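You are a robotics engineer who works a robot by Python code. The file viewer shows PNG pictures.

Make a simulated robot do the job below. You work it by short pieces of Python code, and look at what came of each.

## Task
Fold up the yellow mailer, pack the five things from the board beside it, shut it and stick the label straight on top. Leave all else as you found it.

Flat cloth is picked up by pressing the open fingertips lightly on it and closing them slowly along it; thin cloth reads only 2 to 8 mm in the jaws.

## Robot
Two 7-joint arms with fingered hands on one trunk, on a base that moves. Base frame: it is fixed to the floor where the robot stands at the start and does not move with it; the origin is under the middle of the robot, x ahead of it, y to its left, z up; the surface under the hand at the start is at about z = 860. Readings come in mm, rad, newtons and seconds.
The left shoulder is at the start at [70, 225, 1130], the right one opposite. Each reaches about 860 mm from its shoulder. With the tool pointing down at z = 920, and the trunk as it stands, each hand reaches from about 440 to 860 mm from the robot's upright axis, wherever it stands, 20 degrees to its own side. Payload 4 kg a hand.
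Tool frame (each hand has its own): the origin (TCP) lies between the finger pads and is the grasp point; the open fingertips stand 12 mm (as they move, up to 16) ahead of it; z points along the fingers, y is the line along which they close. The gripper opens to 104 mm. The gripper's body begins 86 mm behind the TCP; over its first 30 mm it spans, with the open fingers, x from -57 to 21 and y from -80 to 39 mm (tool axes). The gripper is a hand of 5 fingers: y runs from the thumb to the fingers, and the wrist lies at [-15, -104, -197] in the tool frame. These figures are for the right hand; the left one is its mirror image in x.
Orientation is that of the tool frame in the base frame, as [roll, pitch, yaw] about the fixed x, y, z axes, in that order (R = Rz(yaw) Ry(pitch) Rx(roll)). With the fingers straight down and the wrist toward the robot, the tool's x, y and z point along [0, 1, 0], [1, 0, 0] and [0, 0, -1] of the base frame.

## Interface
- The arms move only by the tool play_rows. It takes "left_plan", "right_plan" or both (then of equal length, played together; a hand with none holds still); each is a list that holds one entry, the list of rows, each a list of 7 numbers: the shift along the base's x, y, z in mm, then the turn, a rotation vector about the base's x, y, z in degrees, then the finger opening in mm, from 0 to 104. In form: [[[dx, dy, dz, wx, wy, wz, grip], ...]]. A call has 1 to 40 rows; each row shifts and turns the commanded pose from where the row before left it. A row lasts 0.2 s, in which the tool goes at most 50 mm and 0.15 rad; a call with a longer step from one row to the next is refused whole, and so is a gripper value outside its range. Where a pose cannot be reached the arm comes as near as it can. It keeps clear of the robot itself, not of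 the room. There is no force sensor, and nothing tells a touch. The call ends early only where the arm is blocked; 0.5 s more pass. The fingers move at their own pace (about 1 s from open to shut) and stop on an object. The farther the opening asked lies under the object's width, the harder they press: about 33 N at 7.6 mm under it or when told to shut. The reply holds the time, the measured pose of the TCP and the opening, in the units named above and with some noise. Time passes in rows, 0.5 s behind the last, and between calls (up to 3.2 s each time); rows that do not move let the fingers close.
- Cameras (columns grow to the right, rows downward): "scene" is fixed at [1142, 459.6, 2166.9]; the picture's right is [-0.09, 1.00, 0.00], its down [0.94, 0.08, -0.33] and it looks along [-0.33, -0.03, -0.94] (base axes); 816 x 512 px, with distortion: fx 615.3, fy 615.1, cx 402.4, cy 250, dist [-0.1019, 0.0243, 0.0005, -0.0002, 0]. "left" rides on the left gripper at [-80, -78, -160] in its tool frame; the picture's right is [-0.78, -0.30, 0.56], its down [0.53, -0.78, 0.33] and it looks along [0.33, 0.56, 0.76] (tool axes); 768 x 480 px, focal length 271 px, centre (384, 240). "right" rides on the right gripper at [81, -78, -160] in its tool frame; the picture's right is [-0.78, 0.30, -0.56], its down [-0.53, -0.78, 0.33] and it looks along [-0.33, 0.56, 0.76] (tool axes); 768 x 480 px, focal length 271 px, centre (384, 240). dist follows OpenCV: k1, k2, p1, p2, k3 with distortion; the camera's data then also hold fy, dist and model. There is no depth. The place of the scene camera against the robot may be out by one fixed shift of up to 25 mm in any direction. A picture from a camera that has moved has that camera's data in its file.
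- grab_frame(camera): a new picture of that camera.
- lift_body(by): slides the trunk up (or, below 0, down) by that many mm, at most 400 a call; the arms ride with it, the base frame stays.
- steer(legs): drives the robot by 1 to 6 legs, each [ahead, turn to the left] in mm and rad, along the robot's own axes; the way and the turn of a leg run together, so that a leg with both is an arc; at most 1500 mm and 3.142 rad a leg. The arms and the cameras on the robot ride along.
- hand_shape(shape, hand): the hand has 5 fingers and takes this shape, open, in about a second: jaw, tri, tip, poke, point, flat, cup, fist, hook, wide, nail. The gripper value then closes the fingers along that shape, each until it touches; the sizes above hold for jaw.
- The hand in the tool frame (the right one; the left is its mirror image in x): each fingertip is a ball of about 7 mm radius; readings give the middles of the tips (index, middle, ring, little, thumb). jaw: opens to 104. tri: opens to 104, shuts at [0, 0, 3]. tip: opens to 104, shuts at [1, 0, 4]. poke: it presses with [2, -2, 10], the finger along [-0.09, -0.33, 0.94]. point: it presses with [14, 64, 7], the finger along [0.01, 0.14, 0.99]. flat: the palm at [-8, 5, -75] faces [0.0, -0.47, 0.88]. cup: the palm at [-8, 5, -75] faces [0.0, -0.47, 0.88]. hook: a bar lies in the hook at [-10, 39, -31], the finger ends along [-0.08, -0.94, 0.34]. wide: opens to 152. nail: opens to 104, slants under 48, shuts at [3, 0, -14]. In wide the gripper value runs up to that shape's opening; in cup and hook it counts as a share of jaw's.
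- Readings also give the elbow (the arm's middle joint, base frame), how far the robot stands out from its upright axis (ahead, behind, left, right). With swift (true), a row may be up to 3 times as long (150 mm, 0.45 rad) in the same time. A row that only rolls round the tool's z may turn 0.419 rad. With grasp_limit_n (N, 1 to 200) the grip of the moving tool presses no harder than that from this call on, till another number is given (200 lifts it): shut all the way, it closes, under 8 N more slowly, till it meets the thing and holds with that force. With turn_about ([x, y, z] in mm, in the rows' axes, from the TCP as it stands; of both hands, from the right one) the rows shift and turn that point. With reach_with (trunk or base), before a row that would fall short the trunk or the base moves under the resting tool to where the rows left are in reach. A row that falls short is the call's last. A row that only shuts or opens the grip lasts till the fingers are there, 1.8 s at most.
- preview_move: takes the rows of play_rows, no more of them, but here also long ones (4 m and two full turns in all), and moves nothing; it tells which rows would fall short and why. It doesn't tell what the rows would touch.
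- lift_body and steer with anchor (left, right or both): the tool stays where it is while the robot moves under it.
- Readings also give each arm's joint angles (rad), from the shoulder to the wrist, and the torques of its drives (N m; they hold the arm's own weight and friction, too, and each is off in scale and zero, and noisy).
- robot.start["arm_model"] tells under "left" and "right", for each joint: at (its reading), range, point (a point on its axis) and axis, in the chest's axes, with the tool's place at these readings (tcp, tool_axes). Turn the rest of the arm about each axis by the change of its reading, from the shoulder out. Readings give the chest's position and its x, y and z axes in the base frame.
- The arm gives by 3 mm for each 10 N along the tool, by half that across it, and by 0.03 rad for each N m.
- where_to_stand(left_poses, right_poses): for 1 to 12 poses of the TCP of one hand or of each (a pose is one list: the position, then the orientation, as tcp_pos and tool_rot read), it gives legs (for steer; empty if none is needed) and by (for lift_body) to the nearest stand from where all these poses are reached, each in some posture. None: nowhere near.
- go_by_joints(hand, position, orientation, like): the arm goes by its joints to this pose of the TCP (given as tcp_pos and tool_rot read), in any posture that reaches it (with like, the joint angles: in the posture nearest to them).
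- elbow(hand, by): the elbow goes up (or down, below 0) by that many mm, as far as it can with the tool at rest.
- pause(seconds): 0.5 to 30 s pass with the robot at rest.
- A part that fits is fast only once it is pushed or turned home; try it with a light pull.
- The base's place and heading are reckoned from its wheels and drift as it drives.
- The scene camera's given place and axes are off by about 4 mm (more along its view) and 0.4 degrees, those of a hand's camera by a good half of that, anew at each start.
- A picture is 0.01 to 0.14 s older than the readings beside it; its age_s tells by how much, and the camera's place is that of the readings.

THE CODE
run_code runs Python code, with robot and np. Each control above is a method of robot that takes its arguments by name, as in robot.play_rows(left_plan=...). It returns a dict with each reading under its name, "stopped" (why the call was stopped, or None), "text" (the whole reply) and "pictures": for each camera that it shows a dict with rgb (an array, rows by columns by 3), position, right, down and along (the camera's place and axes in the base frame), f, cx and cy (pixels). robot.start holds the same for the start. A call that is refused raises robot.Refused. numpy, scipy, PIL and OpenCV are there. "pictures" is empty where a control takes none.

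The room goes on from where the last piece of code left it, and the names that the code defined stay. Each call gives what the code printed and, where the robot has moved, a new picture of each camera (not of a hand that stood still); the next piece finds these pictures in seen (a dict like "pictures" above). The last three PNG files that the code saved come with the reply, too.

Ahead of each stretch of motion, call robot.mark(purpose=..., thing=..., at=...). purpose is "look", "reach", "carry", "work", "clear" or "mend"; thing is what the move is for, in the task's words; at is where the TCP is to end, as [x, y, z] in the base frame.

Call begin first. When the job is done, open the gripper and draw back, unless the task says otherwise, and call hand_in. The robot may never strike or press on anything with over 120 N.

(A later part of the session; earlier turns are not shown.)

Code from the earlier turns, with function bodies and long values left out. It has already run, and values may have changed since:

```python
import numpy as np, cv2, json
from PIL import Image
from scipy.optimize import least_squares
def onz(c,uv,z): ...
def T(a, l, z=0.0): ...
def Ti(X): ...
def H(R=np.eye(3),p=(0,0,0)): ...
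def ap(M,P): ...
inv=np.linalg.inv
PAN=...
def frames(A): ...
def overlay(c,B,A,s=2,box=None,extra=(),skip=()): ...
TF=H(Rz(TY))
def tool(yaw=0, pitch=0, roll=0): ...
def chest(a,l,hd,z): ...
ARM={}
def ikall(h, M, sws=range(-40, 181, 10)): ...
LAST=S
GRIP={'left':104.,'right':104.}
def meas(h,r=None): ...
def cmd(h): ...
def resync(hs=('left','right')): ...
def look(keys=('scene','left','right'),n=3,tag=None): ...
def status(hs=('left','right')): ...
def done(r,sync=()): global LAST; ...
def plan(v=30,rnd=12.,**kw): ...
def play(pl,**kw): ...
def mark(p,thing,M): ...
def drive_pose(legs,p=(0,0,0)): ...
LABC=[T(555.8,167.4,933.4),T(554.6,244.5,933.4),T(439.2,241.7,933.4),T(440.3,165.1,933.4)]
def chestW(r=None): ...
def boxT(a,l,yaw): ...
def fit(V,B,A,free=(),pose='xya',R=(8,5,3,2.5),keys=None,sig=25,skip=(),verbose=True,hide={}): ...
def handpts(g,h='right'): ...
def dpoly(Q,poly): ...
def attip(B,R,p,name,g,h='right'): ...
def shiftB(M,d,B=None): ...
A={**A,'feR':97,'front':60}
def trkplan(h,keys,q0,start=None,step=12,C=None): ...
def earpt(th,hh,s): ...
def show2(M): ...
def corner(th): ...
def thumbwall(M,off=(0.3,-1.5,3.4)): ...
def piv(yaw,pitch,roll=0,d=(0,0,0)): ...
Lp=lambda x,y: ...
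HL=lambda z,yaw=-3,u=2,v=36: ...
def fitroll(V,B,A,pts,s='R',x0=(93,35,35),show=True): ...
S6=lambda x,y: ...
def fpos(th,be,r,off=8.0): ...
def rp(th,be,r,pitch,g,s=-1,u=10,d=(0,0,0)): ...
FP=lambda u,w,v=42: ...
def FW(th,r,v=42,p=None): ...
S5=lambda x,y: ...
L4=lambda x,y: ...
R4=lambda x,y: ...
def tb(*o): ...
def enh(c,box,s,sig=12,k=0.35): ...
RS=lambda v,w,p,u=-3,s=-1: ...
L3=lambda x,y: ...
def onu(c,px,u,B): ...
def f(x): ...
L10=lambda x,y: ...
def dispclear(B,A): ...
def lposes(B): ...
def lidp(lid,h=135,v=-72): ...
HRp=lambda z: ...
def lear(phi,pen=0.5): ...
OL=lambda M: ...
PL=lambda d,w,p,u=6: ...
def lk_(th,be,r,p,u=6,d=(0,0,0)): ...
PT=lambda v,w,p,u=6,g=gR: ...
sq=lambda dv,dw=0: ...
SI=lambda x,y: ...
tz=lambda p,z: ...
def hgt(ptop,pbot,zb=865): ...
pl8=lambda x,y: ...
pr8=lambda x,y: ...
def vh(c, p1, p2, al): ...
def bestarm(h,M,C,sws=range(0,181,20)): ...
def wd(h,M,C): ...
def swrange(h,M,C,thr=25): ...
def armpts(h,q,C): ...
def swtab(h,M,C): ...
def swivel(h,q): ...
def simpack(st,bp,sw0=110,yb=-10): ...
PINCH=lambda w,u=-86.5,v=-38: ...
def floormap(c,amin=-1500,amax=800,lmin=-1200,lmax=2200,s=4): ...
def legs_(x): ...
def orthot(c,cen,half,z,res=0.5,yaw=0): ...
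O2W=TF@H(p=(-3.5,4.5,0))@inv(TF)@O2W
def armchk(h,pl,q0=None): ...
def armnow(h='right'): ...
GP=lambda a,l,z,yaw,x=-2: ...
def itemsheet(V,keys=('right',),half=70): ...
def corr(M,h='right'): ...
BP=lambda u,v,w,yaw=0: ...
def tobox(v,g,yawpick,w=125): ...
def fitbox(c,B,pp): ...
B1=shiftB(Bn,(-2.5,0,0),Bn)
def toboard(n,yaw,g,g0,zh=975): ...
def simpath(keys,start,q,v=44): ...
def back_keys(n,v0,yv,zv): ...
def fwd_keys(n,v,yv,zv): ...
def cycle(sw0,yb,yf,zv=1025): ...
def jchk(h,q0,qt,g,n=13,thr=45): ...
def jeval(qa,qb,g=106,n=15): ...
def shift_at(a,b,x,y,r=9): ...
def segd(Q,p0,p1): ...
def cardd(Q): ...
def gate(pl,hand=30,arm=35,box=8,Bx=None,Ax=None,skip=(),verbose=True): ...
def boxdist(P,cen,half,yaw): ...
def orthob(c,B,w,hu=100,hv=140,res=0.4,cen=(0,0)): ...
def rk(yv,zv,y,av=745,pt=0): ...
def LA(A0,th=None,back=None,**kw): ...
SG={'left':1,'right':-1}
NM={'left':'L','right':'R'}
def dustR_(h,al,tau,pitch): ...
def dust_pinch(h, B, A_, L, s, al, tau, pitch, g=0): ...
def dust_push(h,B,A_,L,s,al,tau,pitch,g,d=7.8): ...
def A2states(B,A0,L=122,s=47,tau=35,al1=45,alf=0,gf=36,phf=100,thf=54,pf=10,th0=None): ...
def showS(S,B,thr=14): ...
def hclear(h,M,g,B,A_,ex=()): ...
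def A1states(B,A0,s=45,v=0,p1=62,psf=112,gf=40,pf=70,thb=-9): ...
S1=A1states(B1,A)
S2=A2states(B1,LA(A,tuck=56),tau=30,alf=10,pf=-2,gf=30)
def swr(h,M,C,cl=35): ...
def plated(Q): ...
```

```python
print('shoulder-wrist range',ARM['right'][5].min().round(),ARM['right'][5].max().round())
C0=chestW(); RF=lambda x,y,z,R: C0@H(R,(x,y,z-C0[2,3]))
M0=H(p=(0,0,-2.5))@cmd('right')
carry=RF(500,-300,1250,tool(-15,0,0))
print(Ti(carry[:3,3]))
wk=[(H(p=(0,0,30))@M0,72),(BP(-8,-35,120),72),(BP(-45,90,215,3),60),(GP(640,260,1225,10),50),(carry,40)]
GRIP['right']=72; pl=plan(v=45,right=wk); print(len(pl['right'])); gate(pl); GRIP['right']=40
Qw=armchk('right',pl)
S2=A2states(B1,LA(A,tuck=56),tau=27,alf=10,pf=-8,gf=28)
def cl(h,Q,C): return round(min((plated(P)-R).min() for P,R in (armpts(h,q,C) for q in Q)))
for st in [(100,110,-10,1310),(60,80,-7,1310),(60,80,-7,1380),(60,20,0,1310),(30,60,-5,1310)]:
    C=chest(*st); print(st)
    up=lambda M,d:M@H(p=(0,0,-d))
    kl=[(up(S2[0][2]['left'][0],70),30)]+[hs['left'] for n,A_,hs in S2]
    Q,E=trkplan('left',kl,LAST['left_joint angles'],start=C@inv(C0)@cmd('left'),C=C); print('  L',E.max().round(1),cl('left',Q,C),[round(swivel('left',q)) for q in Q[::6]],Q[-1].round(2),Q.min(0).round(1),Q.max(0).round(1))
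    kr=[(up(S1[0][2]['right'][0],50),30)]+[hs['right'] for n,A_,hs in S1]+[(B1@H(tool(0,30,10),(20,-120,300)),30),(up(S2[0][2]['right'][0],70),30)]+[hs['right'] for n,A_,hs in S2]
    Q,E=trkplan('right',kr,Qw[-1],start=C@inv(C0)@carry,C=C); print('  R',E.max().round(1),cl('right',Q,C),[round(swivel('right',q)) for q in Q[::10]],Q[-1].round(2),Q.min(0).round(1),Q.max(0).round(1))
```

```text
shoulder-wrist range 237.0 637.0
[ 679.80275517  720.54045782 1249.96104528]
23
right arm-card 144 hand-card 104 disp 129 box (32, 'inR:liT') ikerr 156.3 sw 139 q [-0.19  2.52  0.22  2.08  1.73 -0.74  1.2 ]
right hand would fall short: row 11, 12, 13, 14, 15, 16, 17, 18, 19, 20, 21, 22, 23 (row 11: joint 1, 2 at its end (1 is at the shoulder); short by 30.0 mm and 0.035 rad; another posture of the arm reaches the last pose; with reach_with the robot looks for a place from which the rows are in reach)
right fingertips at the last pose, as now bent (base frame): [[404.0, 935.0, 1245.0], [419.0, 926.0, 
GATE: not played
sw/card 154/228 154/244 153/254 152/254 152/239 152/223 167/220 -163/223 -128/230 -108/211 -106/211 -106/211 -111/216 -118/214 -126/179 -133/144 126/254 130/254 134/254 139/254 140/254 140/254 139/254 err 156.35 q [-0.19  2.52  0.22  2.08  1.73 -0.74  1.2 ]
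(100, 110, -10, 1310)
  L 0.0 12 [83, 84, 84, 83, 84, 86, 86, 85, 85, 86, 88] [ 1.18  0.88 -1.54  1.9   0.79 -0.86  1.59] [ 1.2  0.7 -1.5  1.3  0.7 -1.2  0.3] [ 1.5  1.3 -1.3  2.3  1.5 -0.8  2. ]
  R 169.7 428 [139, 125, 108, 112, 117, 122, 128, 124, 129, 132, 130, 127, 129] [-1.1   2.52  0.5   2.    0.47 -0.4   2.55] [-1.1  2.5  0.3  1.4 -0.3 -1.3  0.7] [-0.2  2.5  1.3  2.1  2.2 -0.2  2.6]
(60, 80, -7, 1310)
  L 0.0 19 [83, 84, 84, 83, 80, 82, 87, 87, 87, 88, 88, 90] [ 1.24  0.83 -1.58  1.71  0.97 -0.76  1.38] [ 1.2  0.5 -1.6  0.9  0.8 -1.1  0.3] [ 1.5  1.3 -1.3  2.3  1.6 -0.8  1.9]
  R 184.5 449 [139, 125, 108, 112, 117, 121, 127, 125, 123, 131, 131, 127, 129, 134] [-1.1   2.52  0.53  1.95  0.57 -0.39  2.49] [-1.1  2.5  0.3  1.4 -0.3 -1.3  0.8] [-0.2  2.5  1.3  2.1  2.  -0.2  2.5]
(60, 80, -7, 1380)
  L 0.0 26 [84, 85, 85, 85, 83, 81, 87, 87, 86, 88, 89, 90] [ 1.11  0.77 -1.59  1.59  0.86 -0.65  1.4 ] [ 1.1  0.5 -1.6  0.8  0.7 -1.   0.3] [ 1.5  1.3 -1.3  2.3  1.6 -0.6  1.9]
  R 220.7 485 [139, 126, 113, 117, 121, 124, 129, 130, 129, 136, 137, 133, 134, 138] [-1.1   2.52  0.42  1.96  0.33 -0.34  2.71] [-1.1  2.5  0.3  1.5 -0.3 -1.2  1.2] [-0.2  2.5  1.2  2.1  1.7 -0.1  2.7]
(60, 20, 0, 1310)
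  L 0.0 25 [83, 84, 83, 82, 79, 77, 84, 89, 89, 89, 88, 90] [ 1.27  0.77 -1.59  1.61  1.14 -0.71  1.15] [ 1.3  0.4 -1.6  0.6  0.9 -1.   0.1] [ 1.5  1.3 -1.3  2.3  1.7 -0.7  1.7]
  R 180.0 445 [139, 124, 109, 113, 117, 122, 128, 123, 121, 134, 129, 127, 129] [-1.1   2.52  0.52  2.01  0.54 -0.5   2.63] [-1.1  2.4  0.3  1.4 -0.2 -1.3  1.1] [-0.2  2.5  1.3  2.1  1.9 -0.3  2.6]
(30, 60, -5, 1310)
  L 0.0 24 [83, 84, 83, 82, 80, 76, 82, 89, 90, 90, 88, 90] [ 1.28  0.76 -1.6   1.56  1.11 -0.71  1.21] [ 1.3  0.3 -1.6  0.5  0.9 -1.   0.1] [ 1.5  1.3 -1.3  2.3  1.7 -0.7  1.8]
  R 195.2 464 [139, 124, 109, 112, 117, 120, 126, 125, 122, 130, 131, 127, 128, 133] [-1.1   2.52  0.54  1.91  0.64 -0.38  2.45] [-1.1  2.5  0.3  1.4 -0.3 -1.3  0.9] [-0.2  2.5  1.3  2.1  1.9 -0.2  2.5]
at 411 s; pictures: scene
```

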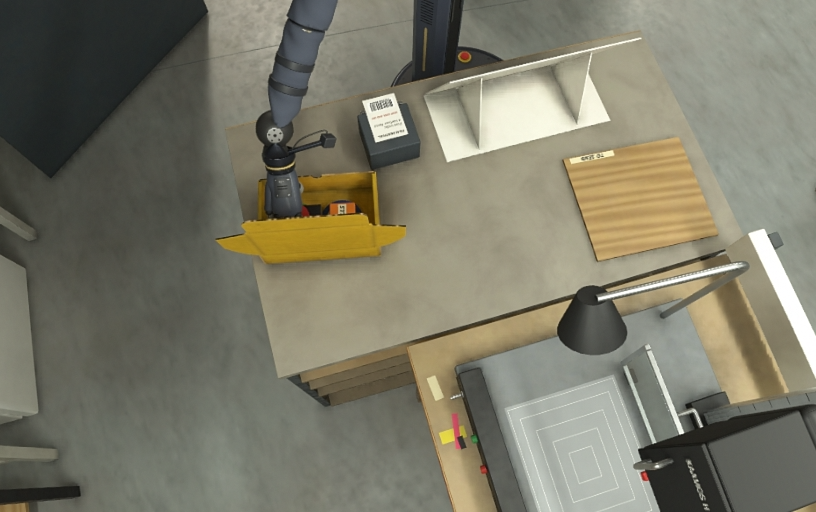

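```python
Mf=S2[-1][2]['left'][0]
for st in [(60,80,-7,1310),(60,80,-7,1420),(60,20,0,1310),(60,20,0,1420),(60,-40,5,1400)]:
    C=chest(*st); o={}
    for sw,q,e,mg in ikall('left',inv(C)@Mf):
        if q[0]>-0.5 and abs(q[4])<2.6:
            P,R=armpts('left',q,C); o[sw]=round((plated(P)-R).min())
    print(st,o)
GRIP['right']=72
cands={'low':[(H(p=(0,0,30))@M0,72),(BP(-8,-35,112),72),(BP(-20,112,140),60),(BP(-22,200,150,3),50),(GP(755,400,1060,15),40),(GP(720,600,1230,28),40)],
'low2':[(H(p=(0,0,30))@M0,72),(BP(-8,-35,112),72),(BP(-20,112,140),60),(BP(-22,200,150,3),50),(GP(735,330,1120,10),40),(GP(700,420,1235,15),40)],
'yawR':[(H(p=(0,0,30))@M0,72),(BP(-8,-35,112),72),(BP(-30,60,170,-10),60),(GP(690,230,1130,-25),50),(GP(680,400,1235,-10),40)],
'pitch':[(H(p=(0,0,30))@M0,72),(BP(-8,-35,112),72),(B1@H(tool(0,15,0),(-25,40,190)),60),(TF@H(tool(-5,35,0),(690,180,1150)),50),(TF@H(tool(10,35,0),(690,380,1250)),40)],
'rollL':[(H(p=(0,0,30))@M0,72),(BP(-8,-35,112),72),(B1@H(tool(0,10,15),(-25,40,190)),60),(TF@H(tool(0,20,30),(690,200,1150)),50),(TF@H(tool(15,20,20),(690,400,1250)),40)]}
for k,wk in cands.items():
    pl=plan(v=45,right=wk); print(k,len(pl['right'])); gate(pl); Qw=armchk('right',pl)
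GRIP['right']=40
```

```text
(60, 80, -7, 1310) {-20: 44, -10: 41, 0: 37, 10: 31, 20: 25, 30: 19, 40: 14, 50: 11, 60: 9, 70: 10, 80: 14, 90: 19, 100: 25, 110: 30, 120: 36, 130: 40}
(60, 80, -7, 1420) {-30: 45, -20: 45, -10: 43, 0: 40, 10: 37, 20: 33, 30: 29, 40: 27, 50: 25, 60: 24, 70: 25, 80: 26, 90: 29, 100: 33, 110: 37, 120: 40, 130: 43}
(60, 20, 0, 1310) {-30: 45, -20: 45, -10: 43, 0: 40, 10: 37, 20: 32, 30: 28, 40: 24, 50: 21, 60: 20, 70: 20, 80: 22, 90: 25, 100: 29, 110: 34, 120: 39, 130: 41}
(60, 20, 0, 1420) {-30: 45, -20: 45, -10: 45, 0: 43, 10: 41, 20: 39, 30: 36, 40: 33, 50: 31, 60: 30, 70: 31, 80: 32, 90: 34, 100: 37, 110: 40, 120: 42, 130: 44}
(60, -40, 5, 1400) {-30: 45, -20: 45, -10: 45, 0: 45, 10: 43, 20: 41, 30: 40, 40: 38, 50: 36, 60: 35, 70: 35, 80: 36, 90: 38, 100: 39, 110: 41, 120: 43, 130: 45}
low 20
right arm-card 85 hand-card 64 disp 89 box (32, 'inR:liT') ikerr 0.0 sw 141 q [ 0.09  2.51 -0.28  2.16  1.8  -0.52  0.91]
sw/card 154/228 154/244 152/251 150/226 149/194 147/159 146/128 145/102 144/89 144/85 144/91 144/105 145/121 147/141 151/164 152/187 147/211 144/236 142/254 141/254 err 0.01 q [ 0.09  2.51 -0.28  2.16  1.8  -0.52  0.91]
low2 16
right arm-card 103 hand-card 67 disp 88 box (32, 'inR:liT') ikerr 0.0 sw 121 q [ 0.73  2.52 -0.85  2.24  1.79 -0.71  0.64]
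sw/card 154/228 154/244 152/250 150/224 149/191 147/156 146/124 145/103 147/109 149/123 152/145 144/170 136/198 127/228 122/253 121/254 err 0.03 q [ 0.73  2.52 -0.85  2.24  1.79 -0.71  0.64]
yawR 15
right arm-card 161 hand-card 95 disp 113 box (32, 'inR:liT') ikerr 2.6 sw 81 q [ 1.43  2.13 -0.99  2.35  1.35 -1.61  1.17]
sw/card 154/228 154/244 153/254 153/232 153/204 154/182 155/168 167/161 91/165 90/177 88/192 87/208 85/221 83/228 81/228 err 2.6 q [ 1.43  2.13 -0.99  2.35  1.35 -1.61  1.17]
pitch 15
right arm-card 129 hand-card 102 disp 135 box (32, 'inR:liT') ikerr 70.2 sw -146 q [-0.57  2.52 -1.58  2.46  2.12  1.96  0.4 ]
right hand would fall short: row 12, 13, 14, 15 (row 12: joint 1, 2, 6 at its end (1 is at the shoulder); short by 27.0 mm and 0.035 rad; the last pose is in reach with the trunk moved by -100.0 mm; with reach_with the robot looks for a place from which the rows are in reach)
right fingertips at the last pose, as now bent (base frame): [[536.0, 611.0, 1262.0], [546.0, 598.0, 1264.0], [547.0, 579.0
GATE: not played
sw/card 154/228 153/244 146/254 137/251 143/229 151/208 158/189 165/172 172/159 -171/155 -116/154 -127/155 -137/145 -143/135 -146/129 err 70.18 q [-0.57  2.52 -1.58  2.46  2.12  1.96  0.4 ]
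rollL 15
right arm-card 170 hand-card 111 disp 136 box (32, 'inR:liT') ikerr 74.6 sw -138 q [-0.7   2.52 -1.63  2.13  1.77  1.96  0.96]
right hand would fall short: row 13, 14, 15 (row 13: joint 2, 6 at its end (1 is at the shoulder); short by 33.0 mm and 0.035 rad; another posture of the arm reaches the last pose; with reach_with the robot looks for a place from which the rows are in reach)
right fingertips at the last pose, as now bent (base frame): [[528.0, 634.0, 1257.0], [541.0, 623.0, 1252.0], [545.0, 605.0, 1247.0], [555.0,
GATE: not played
sw/card 154/228 153/244 149/254 143/254 139/254 140/254 144/254 148/244 153/231 167/216 -167/205 -123/199 -130/192 -135/179 -138/170 err 74.58 q [-0.7   2.52 -1.63  2.13  1.77  1.96  0.96]
at 411 s; pictures: scene
```

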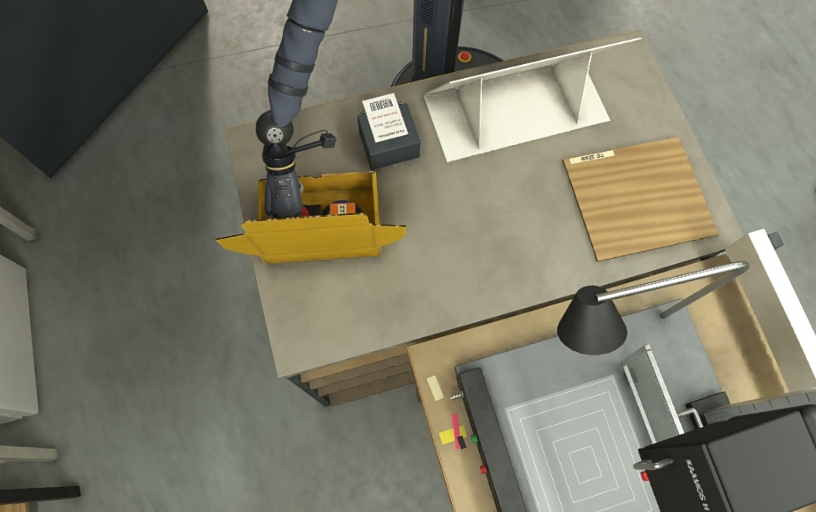

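```python
V=look(('scene',),2,'pre_drive'); c=V['scene']
for p in [(207,10),(50,177),(0,134),(25,268),(38,412),(30,235)]:
    print(p,[Ti(onz(c,np.array(p,float),z)).round() for z in (0,800)])
GRIP['right']=72
up=lambda M,d:M@H(p=(0,0,-d))
for k,wk in {'a':[(H(p=(0,0,30))@M0,72),(BP(-8,-35,112),72),(BP(-20,112,140),60),(BP(-22,200,150,3),50),(GP(735,330,1115,10),40)],
 'b':[(H(p=(0,0,30))@M0,72),(BP(-8,-35,112),72),(BP(-20,112,140),60),(BP(-22,200,150,3),50),(GP(735,330,1080,10),40),(GP(700,520,1130,22),40)],
 'c':[(H(p=(0,0,30))@M0,72),(BP(-8,-35,112),72),(BP(-25,100,150,-8),60),(GP(710,250,1060,-15),50),(GP(715,400,1125,-5),40)]}.items():
    pl=plan(v=45,right=wk); print(k,len(pl['right'])); gate(pl); Qw=armchk('right',pl)
    for st in [(60,30,-2,1420)]:
        C=chest(*st)
        kr=[(up(S1[0][2]['right'][0],50),30)]+[hs['right'] for n,A_,hs in S1]+[(B1@H(tool(0,30,10),(20,-120,300)),30),(up(S2[0][2]['right'][0],70),30)]+[hs['right'] for n,A_,hs in S2]
        Q,E=trkplan('right',kr,Qw[-1],start=C@inv(C0)@wk[-1][0],C=C); print('  R',E.max().round(1),[round(swivel('right',q)) for q in Q[::10]],Q[-1].round(2),Q.min(0).round(1),Q.max(0).round(1))
GRIP['right']=40
Image.fromarray(c['rgb']).resize((1632,1024),Image.LANCZOS).save('b.png')
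```

```text
(207, 10) [array([-811., -297.,    0.]), array([ -51., -170.,  800.])]
(50, 177) [array([ -160., -1038.,     0.]), array([ 358., -636.,  800.])]
(0, 134) [array([ -425., -1243.,     0.]), array([ 191., -765.,  800.])]
(25, 268) [array([  204., -1161.,     0.]), array([ 588., -713.,  800.])]
(38, 412) [array([  760., -1150.,     0.]), array([ 937., -707.,  800.])]
(30, 235) [array([   72., -1133.,     0.]), array([ 504., -696.,  800.])]
a 13
right arm-card 104 hand-card 65 disp 88 box (32, 'inR:liT') ikerr 0.0 sw 154 q [ 0.26  2.49 -1.25  2.11  0.55 -0.02  1.81]
sw/card 154/227 154/243 152/252 150/229 149/199 148/165 146/134 145/107 146/104 148/114 150/130 153/147 154/158 err 0.0 q [ 0.26  2.49 -1.25  2.11  0.55 -0.02  1.81]
  R 243.4 [154, 152, 151, 146, 130, 120, 120, 124, 127, 131, 132, 133, 140, 140, 136, 137, 141] [-1.1   2.52  0.37  2.    0.27 -0.37  2.84] [-1.1  2.5 -1.2  1.6 -0.3 -1.   1.6] [ 0.3  2.5  0.9  2.3  1.2 -0.1  2.8]
b 17
right arm-card 99 hand-card 64 disp 89 box (32, 'inR:liT') ikerr 0.0 sw 151 q [ 0.04  2.52 -0.66  2.36  0.78 -0.31  1.82]
sw/card 154/228 154/243 152/251 150/226 149/195 147/160 146/128 145/103 145/99 147/105 148/118 149/128 149/136 149/144 150/153 151/160 151/164 err 0.0 q [ 0.04  2.52 -0.66  2.36  0.78 -0.31  1.82]
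  R 243.3 [151, 149, 138, 119, 120, 123, 125, 129, 133, 131, 137, 141, 137, 136, 139] [-1.1   2.52  0.37  2.    0.27 -0.37  2.84] [-1.1  2.5 -0.6  1.6 -0.3 -1.1  1.6] [ 0.   2.5  0.9  2.4  1.2 -0.1  2.8]
c 14
right arm-card 108 hand-card 87 disp 92 box (32, 'inR:liT') ikerr 0.0 sw 148 q [ 0.24  2.49 -0.97  2.32  0.92 -0.47  1.83]
sw/card 154/228 154/244 152/250 151/224 150/188 149/156 148/132 148/116 147/108 147/111 147/123 147/139 148/152 148/159 err 0.0 q [ 0.24  2.49 -0.97  2.32  0.92 -0.47  1.83]
  R 243.3 [148, 142, 144, 135, 120, 120, 123, 125, 129, 133, 131, 137, 141, 137, 136, 139] [-1.1   2.52  0.37  2.    0.27 -0.37  2.84] [-1.1  2.4 -0.9  1.6 -0.3 -1.1  1.6] [ 0.2  2.5  0.9  2.4  1.2 -0.1  2.8]
at 411 s; pictures: scene, b.png
```

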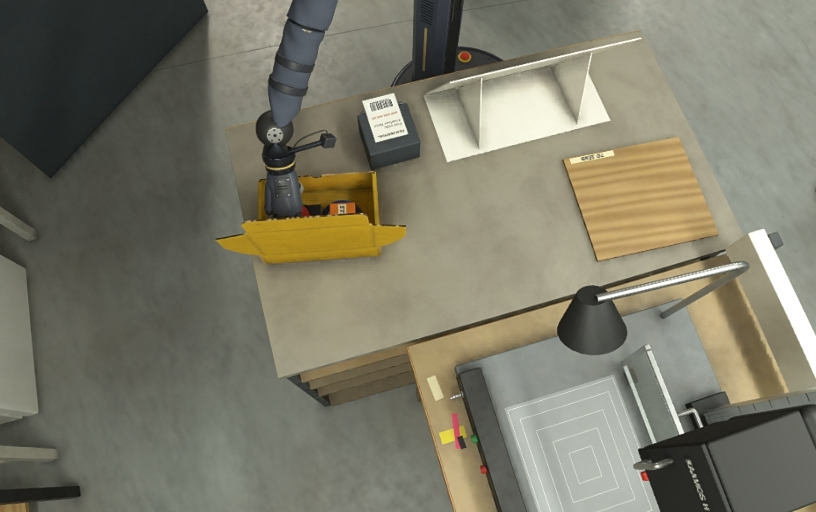

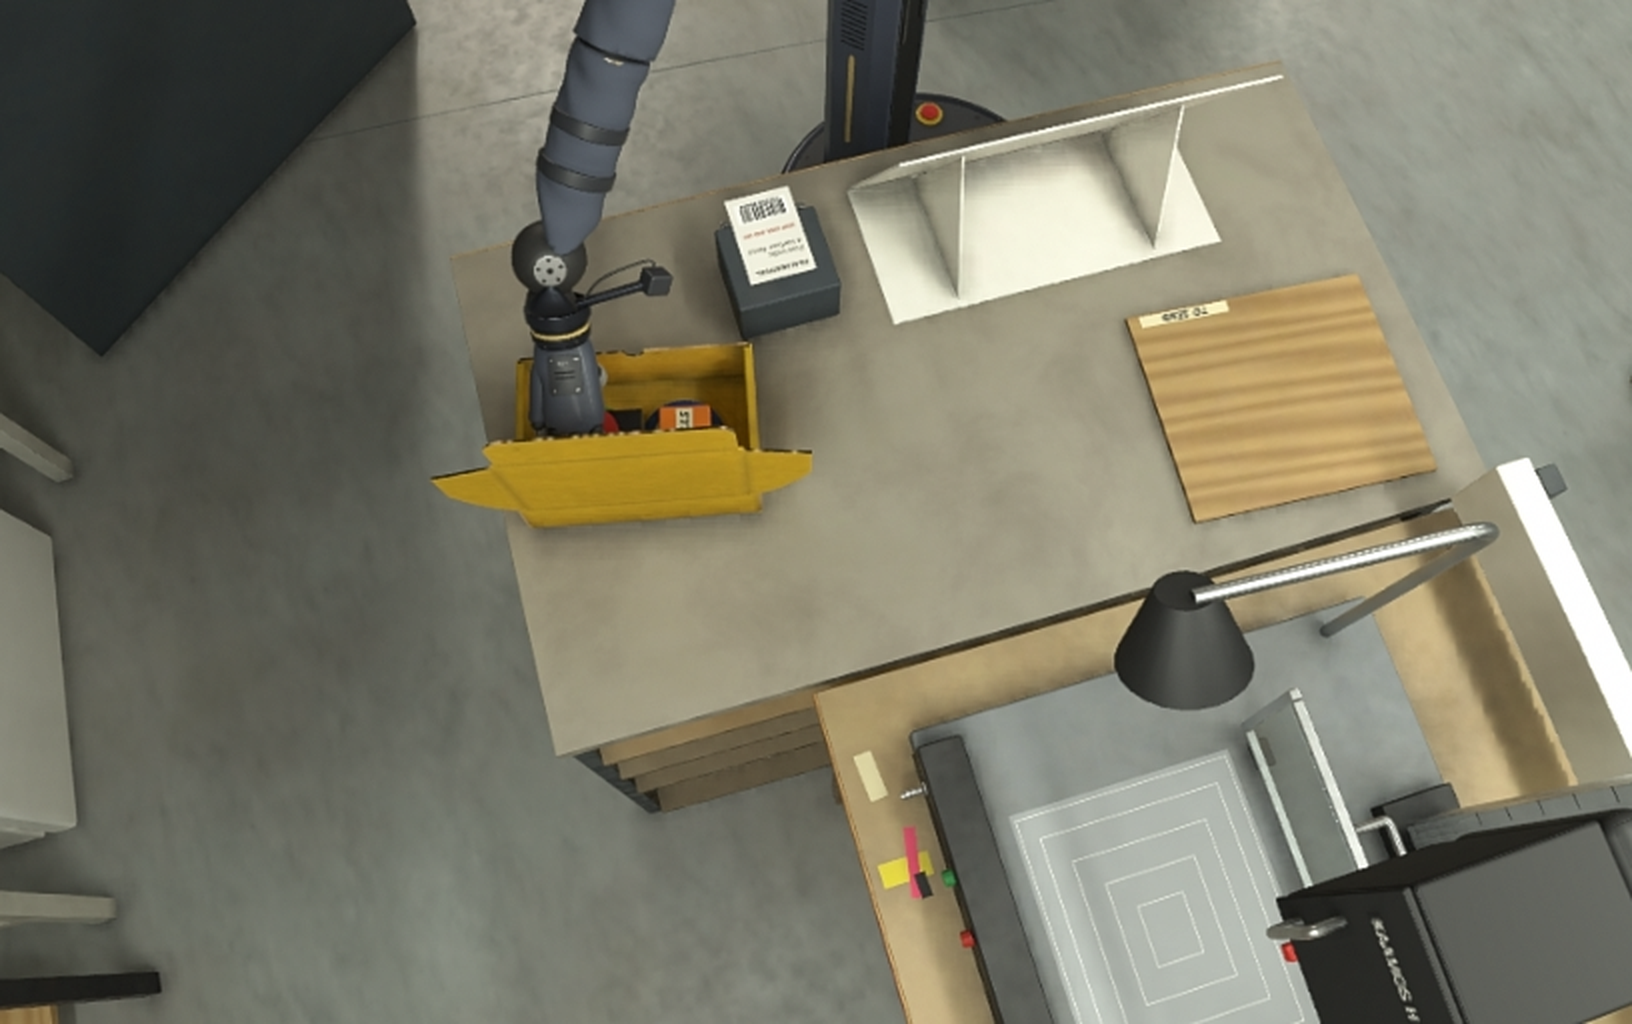

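```python
M0=H(p=(0,0,-2.6))@cmd('right')
mark('carry','red ring into the mailer',M0)
play({'right':[(M0,40),(M0,40),(M0,72)]}); status(); print(ap(inv(B1),meas('right')[:3,3][None]))
V=look(('right',),2,'ring_rel'); Image.fromarray(V['right']['rgb']).resize((1536,960),Image.LANCZOS).save('a.png')
wk=[(H(p=(0,0,30))@M0,72),(BP(-8,-35,112),72),(BP(-20,112,140),60),(BP(-22,200,150,3),50),(GP(735,330,1125,10),40)]
pl=plan(v=45,right=wk)
if gate(pl):
    mark('clear','red ring',wk[-1][0]); play(pl); status(); print(swivel('right',LAST['right_joint angles']))
V=look(('scene','right'),3,'packed')
Image.fromarray(V['scene']['rgb'][130:290,190:430]).resize((1440,960),Image.LANCZOS).save('b.png')
```

```text
t 412.0 stopped None
left T [ 274.9 1034.7 1196.7] err [-0.7 -1.4 -0.6] rot err [0. 0. 0.] grip 44.3 q [ 1.56  1.37 -1.31  2.3   1.52 -0.96  0.28] elbow [-166. 1061. 1312.]
right T [678.2 -35.  914.8] err [-1.4 -0.1 -1.6] rot err [ 0.   0.2 -0.2] grip 73.0 q [ 1.41  2.12 -2.56  0.97  0.33  0.42  1.71] elbow [ 422.  145. 1319.]
[[  1.15720446 -43.6637069   53.6       ]]
right arm-card 106 hand-card 65 disp 88 box (31, 'inR:liT') ikerr 0.4 sw 155 q [ 0.25  2.52 -1.24  2.11  0.22  0.    2.16]
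t 415.2 stopped None
left T [ 276.4 1034.8 1198.1] err [ 0.6 -0.8  0.8] rot err [0. 0. 0.] grip 44.3 q [ 1.56  1.37 -1.31  2.3   1.53 -0.96  0.28] elbow [-166. 1061. 1312.]
right T [ 734.7  334.  1123.9] err [-0.6  1.9 -1.1] rot err [0.2 0.1 0. ] grip 40.3 q [ 0.24  2.52 -1.23  2.12  0.59  0.    1.79] elbow [ 437.  279. 1559.]
155.64013639066684
at 415 s; pictures: scene, right, a.png, b.png
```

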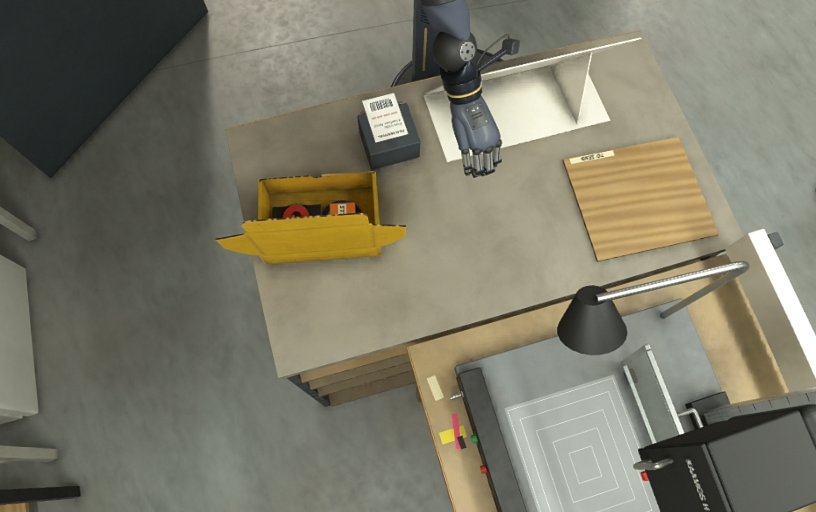

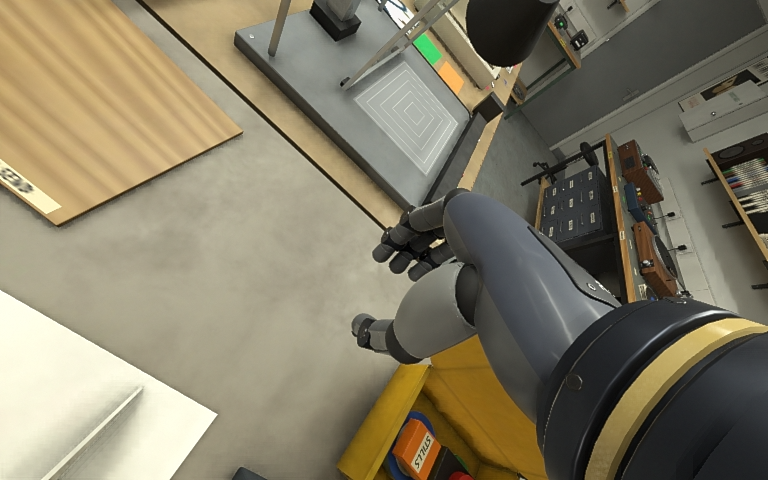

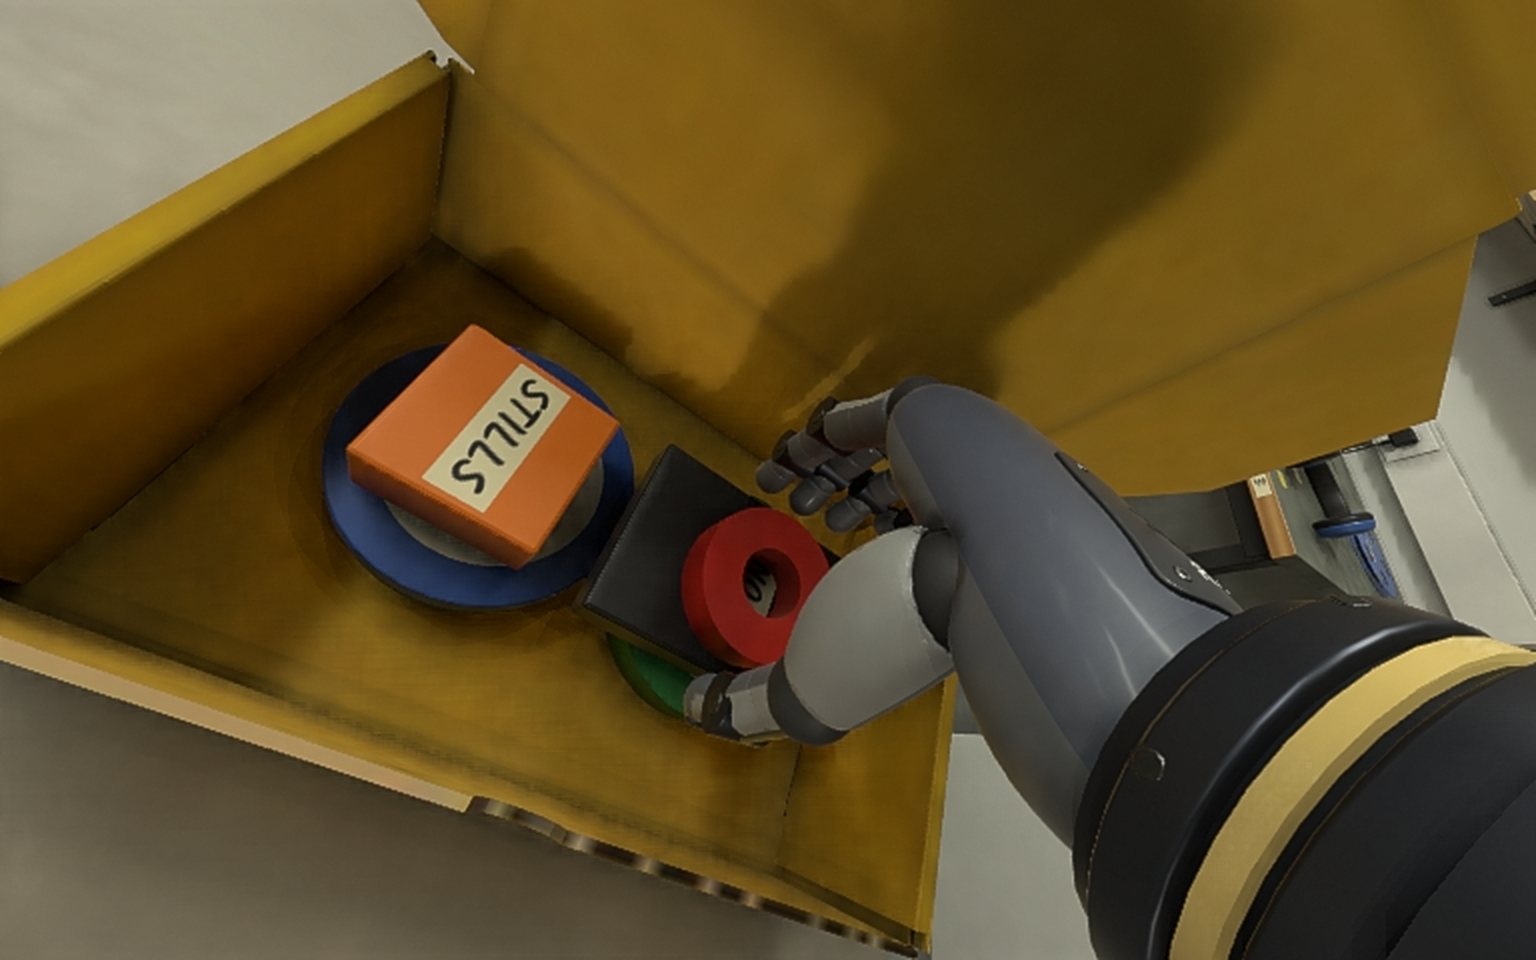

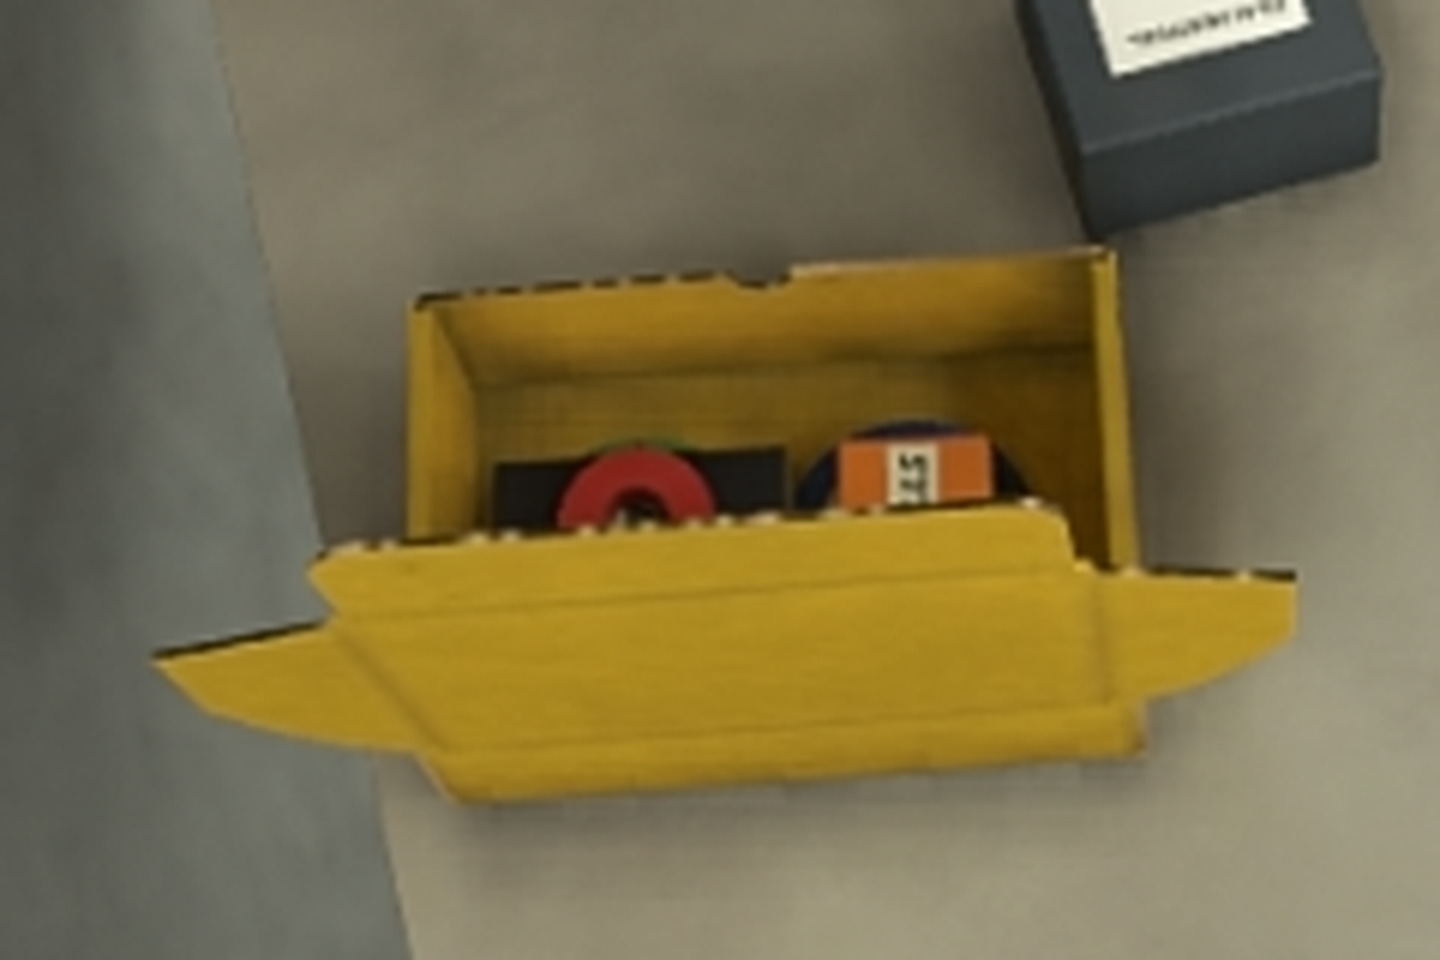

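```python
Cn=inv(TF)@chestW(); p0=(Cn[0,3],Cn[1,3],np.arctan2(Cn[1,0],Cn[0,0])); print(p0)
def fl(x): 
    p=drive_pose([(x[0],np.radians(30)),(0,x[1]),(x[2],0)],p0); return [p[0]-65,p[1]-35,(p[2]-np.radians(-3))*500]
so=least_squares(fl,[-600,-1.4,230]); legs=[[float(so.x[0]),float(np.radians(30))],[0.,float(so.x[1])],[float(so.x[2]),0.]]; print(legs,drive_pose(legs[:1],p0),drive_pose(legs,p0))
robot.mark(purpose='reach',thing="mailer's lid",at=[float(x) for x in (inv(O2W)@S1[0][2]['right'][0])[:3,3]])
done(robot.lift_body(by=110)); resync(); status()
if Ti(meas('right')[:3,3])[2]>1220:
    r=done(robot.steer(legs=legs)); resync(); status(); print(r['stopped'],r['robot x, y, heading'])
Cn=inv(TF)@chestW(); print(Cn[:3,3],np.degrees(np.arctan2(Cn[1,0],Cn[0,0])))
V=look(tag='S5')
```

```text
(np.float64(116.13166252254076), np.float64(570.305828285723), np.float64(0.7978506352846334))
[[-606.1124589278248, 0.5235987755982988], [0.0, -1.3738092884427622], [242.32158404472383, 0.0]] [-176.98949074   47.68213182    1.32144941] [65.         35.         -0.05235988]
t 417.1 stopped None
left T [ 277.7 1035.4 1307.5] err [0. 0. 0.] rot err [0. 0. 0.] grip 44.3 q [ 1.56  1.37 -1.31  2.3   1.52 -0.96  0.28] elbow [-164. 1062. 1422.]
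right T [ 735.   334.2 1233.5] err [0. 0. 0.] rot err [0. 0. 0.] grip 40.3 q [ 0.24  2.52 -1.23  2.12  0.49  0.    1.89] elbow [ 436.  280. 1671.]
t 425.9 stopped None
left T [ 526.2  236.9 1307.2] err [0. 0. 0.] rot err [0. 0. 0.] grip 44.3 q [ 1.56  1.37 -1.3   2.3   1.53 -0.97  0.28] elbow [ 249.  584. 1424.]
right T [ 314.1 -572.3 1233.9] err [0. 0. 0.] rot err [0. 0. 0.] grip 40.3 q [ 0.24  2.52 -1.23  2.12  0.5   0.    1.89] elbow [  75. -390. 1672.]
None [56.7, 68.6, 0.316]
[  75.24932951   44.26421886 1418.3       ] -2.0796158278138304
at 426 s; pictures: scene, right, left
```

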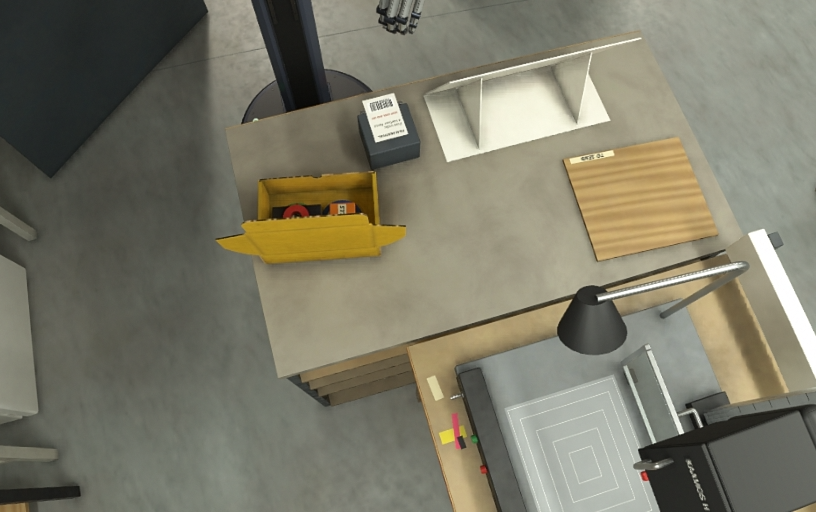

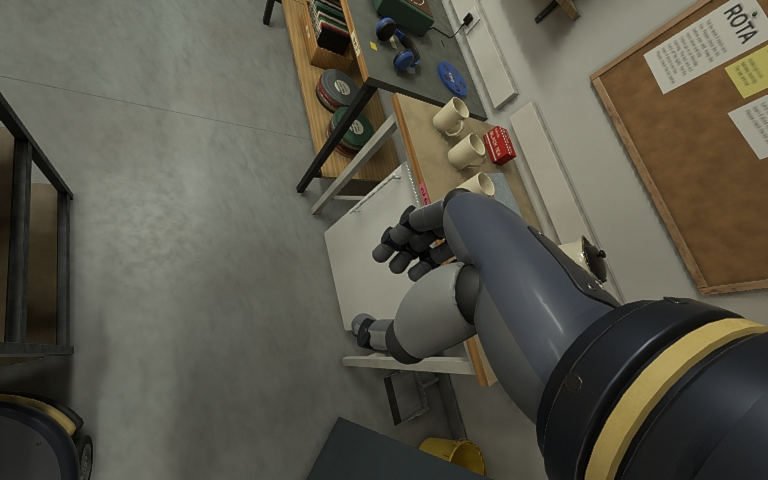

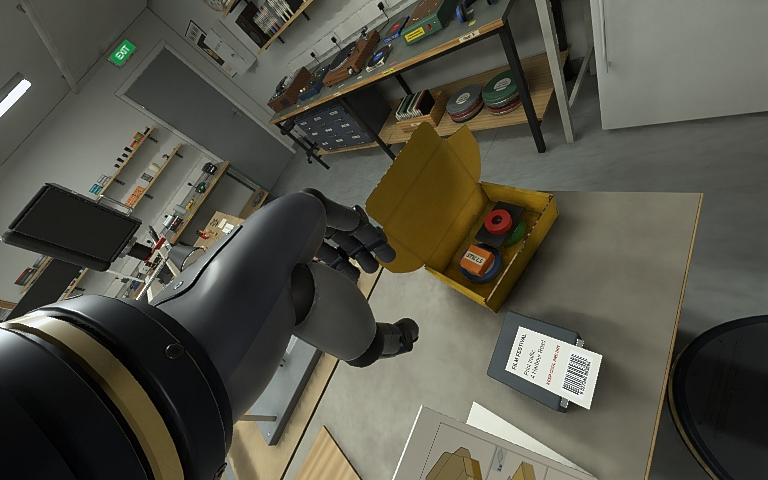

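```python
V=look(('left','scene'),5,'S5b'); c=V['left']
print(LABC)
Image.fromarray(overlay(c,B1,A,s=4,box=(350,110,720,430),extra=[x if abs(x[0]-500)>1e9 else x for x in (np.array(LABC) if np.array(LABC)[0][0]<520 else [T(*x) for x in LABC])])).save('a.png')
```

```text
[array([465.02698664, 347.39934038, 933.4       ]), array([437.52960244, 419.43921727, 933.4       ]), array([330.04673041, 377.33895339, 933.4       ]), array([357.27913527, 305.7347208 , 933.4       ])]
at 426 s; pictures: a.png
```

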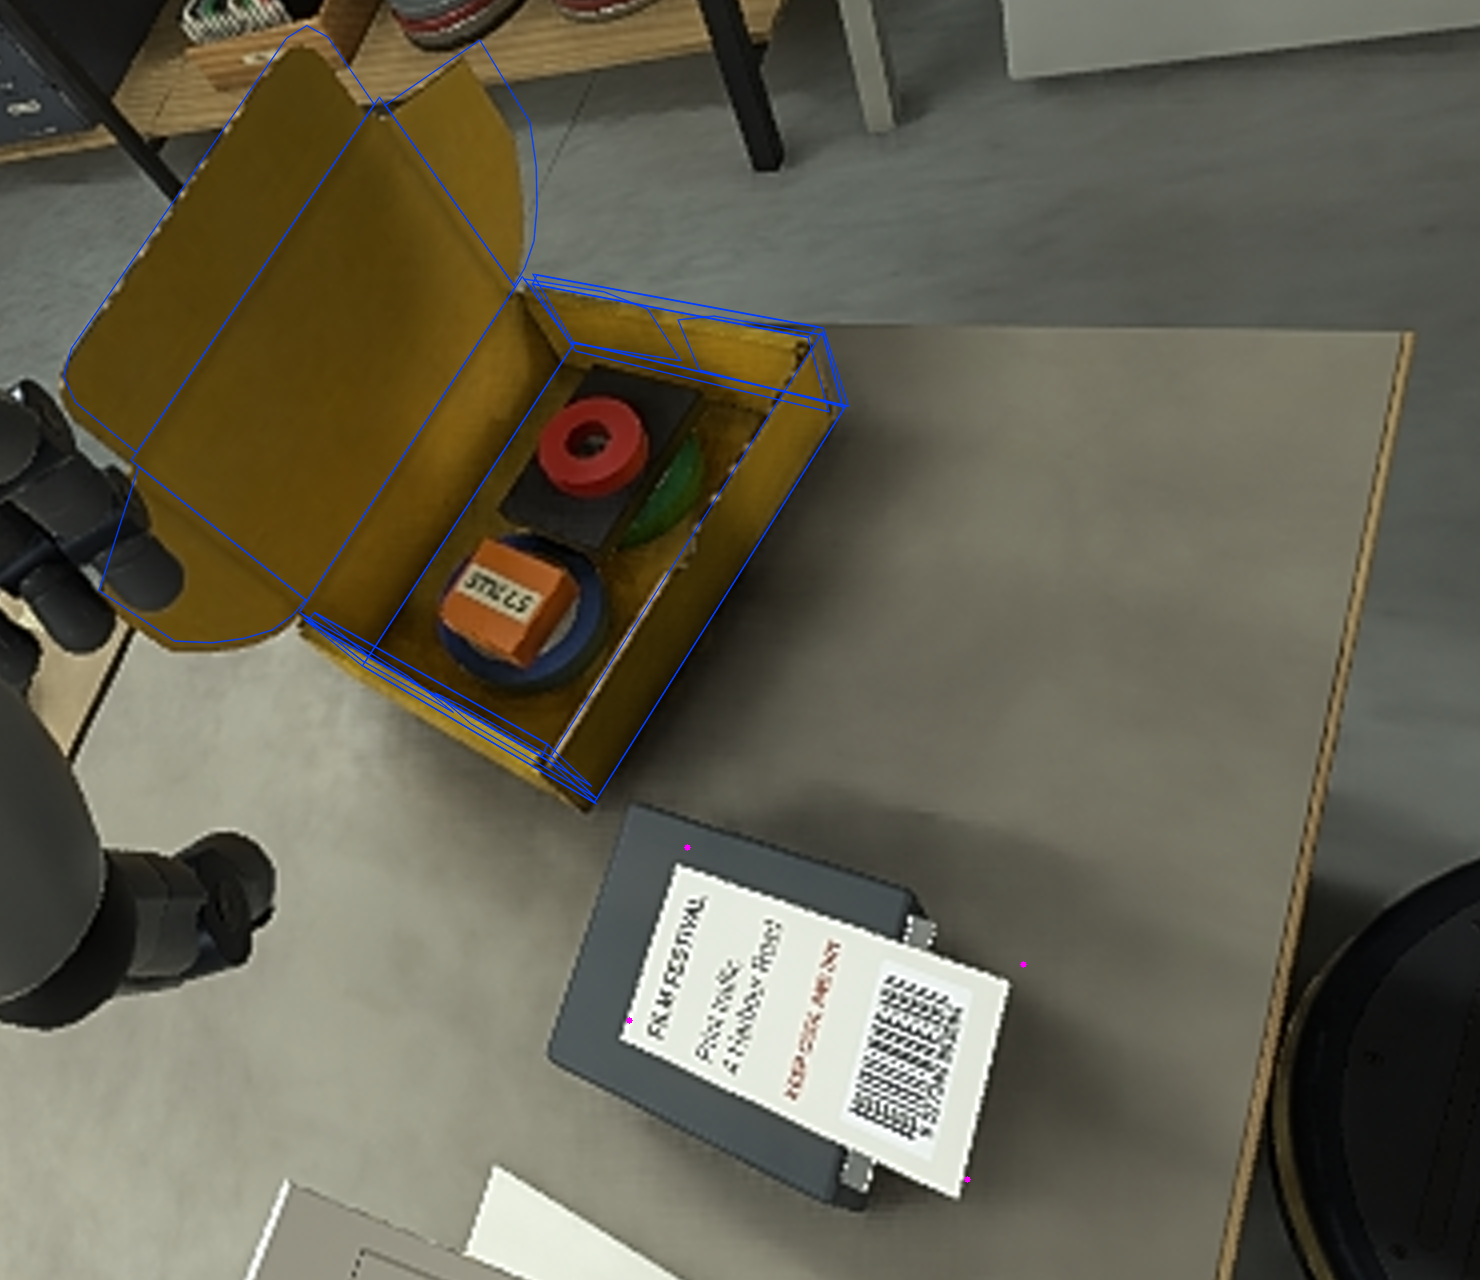

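```python
lp=np.array([(676,863),(620,1038),(960,1199),(1009,982)],float); lp=(lp+.5)/4-.5+[350,110]
Xl=np.array([onz(c,p,933.4) for p in lp]); print([ (Ti(x)-Ti(y)).round(1) for x,y in zip(Xl,LABC)])
Bf,Af=fit({'left':c},shiftB(B1,(3,8,0),B1) if False else B1@H(p=(2,8,0)),A,free=('lid','dustR','tuck'),pose='xya',keys=['left'])
print('B1',Ti(B1[:3,3]),np.degrees(np.arctan2((inv(TF)@B1)[1,0],(inv(TF)@B1)[0,0])))
Bs,As=fit({'scene':V['scene']},B1,A,free=('lid','dustR','dustL','tuck'),pose='xya',keys=['scene'])
```

```text
[array([2. , 8.1, 0. ]), array([0.9, 8.1, 0. ]), array([0.4, 7. , 0. ]), array([2.3, 7.9, 0. ])]
box [688.8  16.2 861.2] rpy [  0.    0.  -11.2] {'lid': '3.1±0.8', 'dustR': '-2.3±1.7', 'tuck': '0.8±2.9'} n [('left', 365)] med 0.55
B1 [685.54864928   8.01890598 861.2       ] -11.218539581694733
box [689.4   7.9 861.2] rpy [  0.   0. -11.] {'lid': '1.7±0.4', 'dustR': '2.1±1.1', 'dustL': '5.5±1.4', 'tuck': '0.4±1.8'} n [('scene', 374)] med 0.52
at 426 s; pictures: none, as the robot has not moved
```

```python
O2W=TF@H(p=(-1.5,-8,0))@inv(TF)@O2W
B1=boxT(687.3,8.2,-11.1); A.update(lid=2.0,dustR=2,dustL=4,tuck=0.5)
S1=A1states(B1,A); S2=A2states(B1,LA(A,tuck=56),tau=27,alf=10,pf=-8,gf=28)
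C=chestW(); Mh=B1@H(tool(0,-3,0),(100,-10,365))
q0=np.array(LAST['right_joint angles'])
for sw,q,e,mg in ikall('right',inv(C)@Mh,range(40,131,15)):
    if q[5]<0:
        kr=[(up(S1[0][2]['right'][0],50),30)]+[hs['right'] for n,A_,hs in S1]+[(B1@H(tool(0,30,10),(20,-120,300)),30),(up(S2[0][2]['right'][0],70),30)]+[hs['right'] for n,A_,hs in S2]
        Q,E=trkplan('right',kr,q,start=Mh,C=C); print(sw,q.round(2),round(mg,2),'|',E.max().round(1),[round(swivel('right',x)) for x in Q[::10]],Q.min(0).round(1),Q.max(0).round(1))
        if sw==85: qt=q
jchk('right',q0,qt,40)
```

```text
40 [ 1.22 -0.01 -0.76  1.01  0.34 -1.56  0.76] 0.39 | 0.0 [40, 43, 48, 55, 58, 65, 66, 61, 55, 62, 63] [ 0.6 -0.1 -1.4  0.9 -1.2 -1.5  0.8] [ 1.2  0.8 -0.8  1.9  1.  -0.8  2. ]
55 [ 1.32  0.06 -0.99  1.01  0.56 -1.51  0.88] 0.47 | 0.0 [55, 58, 63, 69, 71, 77, 79, 75, 69, 76, 76] [ 0.8  0.  -1.6  0.9 -1.  -1.5  0.9] [ 1.3  0.8 -1.   1.9  1.1 -0.7  2.1]
70 [ 1.43  0.12 -1.23  1.01  0.78 -1.42  0.98] 0.52 | 0.0 [70, 73, 79, 84, 85, 89, 93, 89, 83, 89, 88] [ 0.9  0.1 -1.8  0.9 -0.8 -1.5  1. ] [ 1.4  0.8 -1.2  1.9  1.2 -0.6  2.2]
85 [ 1.55  0.14 -1.48  1.01  0.99 -1.32  1.07] 0.55 | 0.0 [85, 89, 94, 100, 100, 101, 110, 102, 97, 102, 100] [ 1.1  0.  -2.1  0.9 -0.6 -1.6  1. ] [ 1.6  0.8 -1.5  1.9  1.3 -0.4  2.4]
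100 [ 1.67  0.14 -1.73  1.01  1.2  -1.21  1.13] 0.54 | 0.0 [100, 104, 110, 115, 115, 115, 133, 115, 110, 115, 111] [ 1.2 -0.  -2.5  0.9 -0.3 -1.7  1.1] [ 1.9  0.7 -1.7  1.9  1.5 -0.2  2.5]
115 [ 1.79  0.11 -1.98  1.01  1.41 -1.08  1.17] 0.51 | 0.0 [115, 121, 127, 132, 130, 130, 133, 115, 110, 115, 111] [ 1.3 -0.1 -2.5  0.9 -0.1 -1.7  1.1] [ 1.9  0.7 -2.   1.9  1.5 -0.2  2.5]
130 [ 1.89  0.04 -2.22  1.01  1.64 -0.95  1.17] 0.35 | 0.0 [130, 139, 142, 132, 130, 130, 133, 115, 110, 115, 111] [ 1.3 -0.1 -2.5  0.9 -0.1 -1.7  1.1] [ 1.9  0.7 -2.   1.9  1.6 -0.2  2.5]
0.0 [ 313. -581. 1234.] zdir [ 0.  0. -1.] arm-card 682 
0.08 [ 341. -603. 1196.] zdir [ 0.08  0.02 -1.  ] arm-card 682 
0.17 [ 377. -612. 1155.] zdir [ 0.14  0.04 -0.99] arm-card 682 
0.25 [ 422. -606. 1114.] zdir [ 0.17  0.07 -0.98] arm-card 682 
0.33 [ 475. -584. 1077.] zdir [ 0.19  0.1  -0.98] arm-card 682 
0.42 [ 535. -547. 1050.] zdir [ 0.18  0.14 -0.97] arm-card 682 
0.5 [ 597. -495. 1036.] zdir [ 0.16  0.18 -0.97] arm-card 682 
0.58 [ 658. -430. 1037.] zdir [ 0.13  0.21 -0.97] arm-card 682 
0.67 [ 711. -355. 1053.] zdir [ 0.09  0.22 -0.97] arm-card 642 
0.75 [ 754. -274. 1083.] zdir [ 0.04  0.21 -0.98] arm-card 581 
0.83 [ 781. -189. 1125.] zdir [ 0.    0.17 -0.99] arm-card 522 dustR:thT38
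0.92 [ 792. -103. 1174.] zdir [-0.03  0.1  -0.99] arm-card 470 tuck:thT5
1.0 [ 784.  -21. 1226.] zdir [-0.05  0.01 -1.  ] arm-card 429
at 426 s; pictures: none, as the robot has not moved
```

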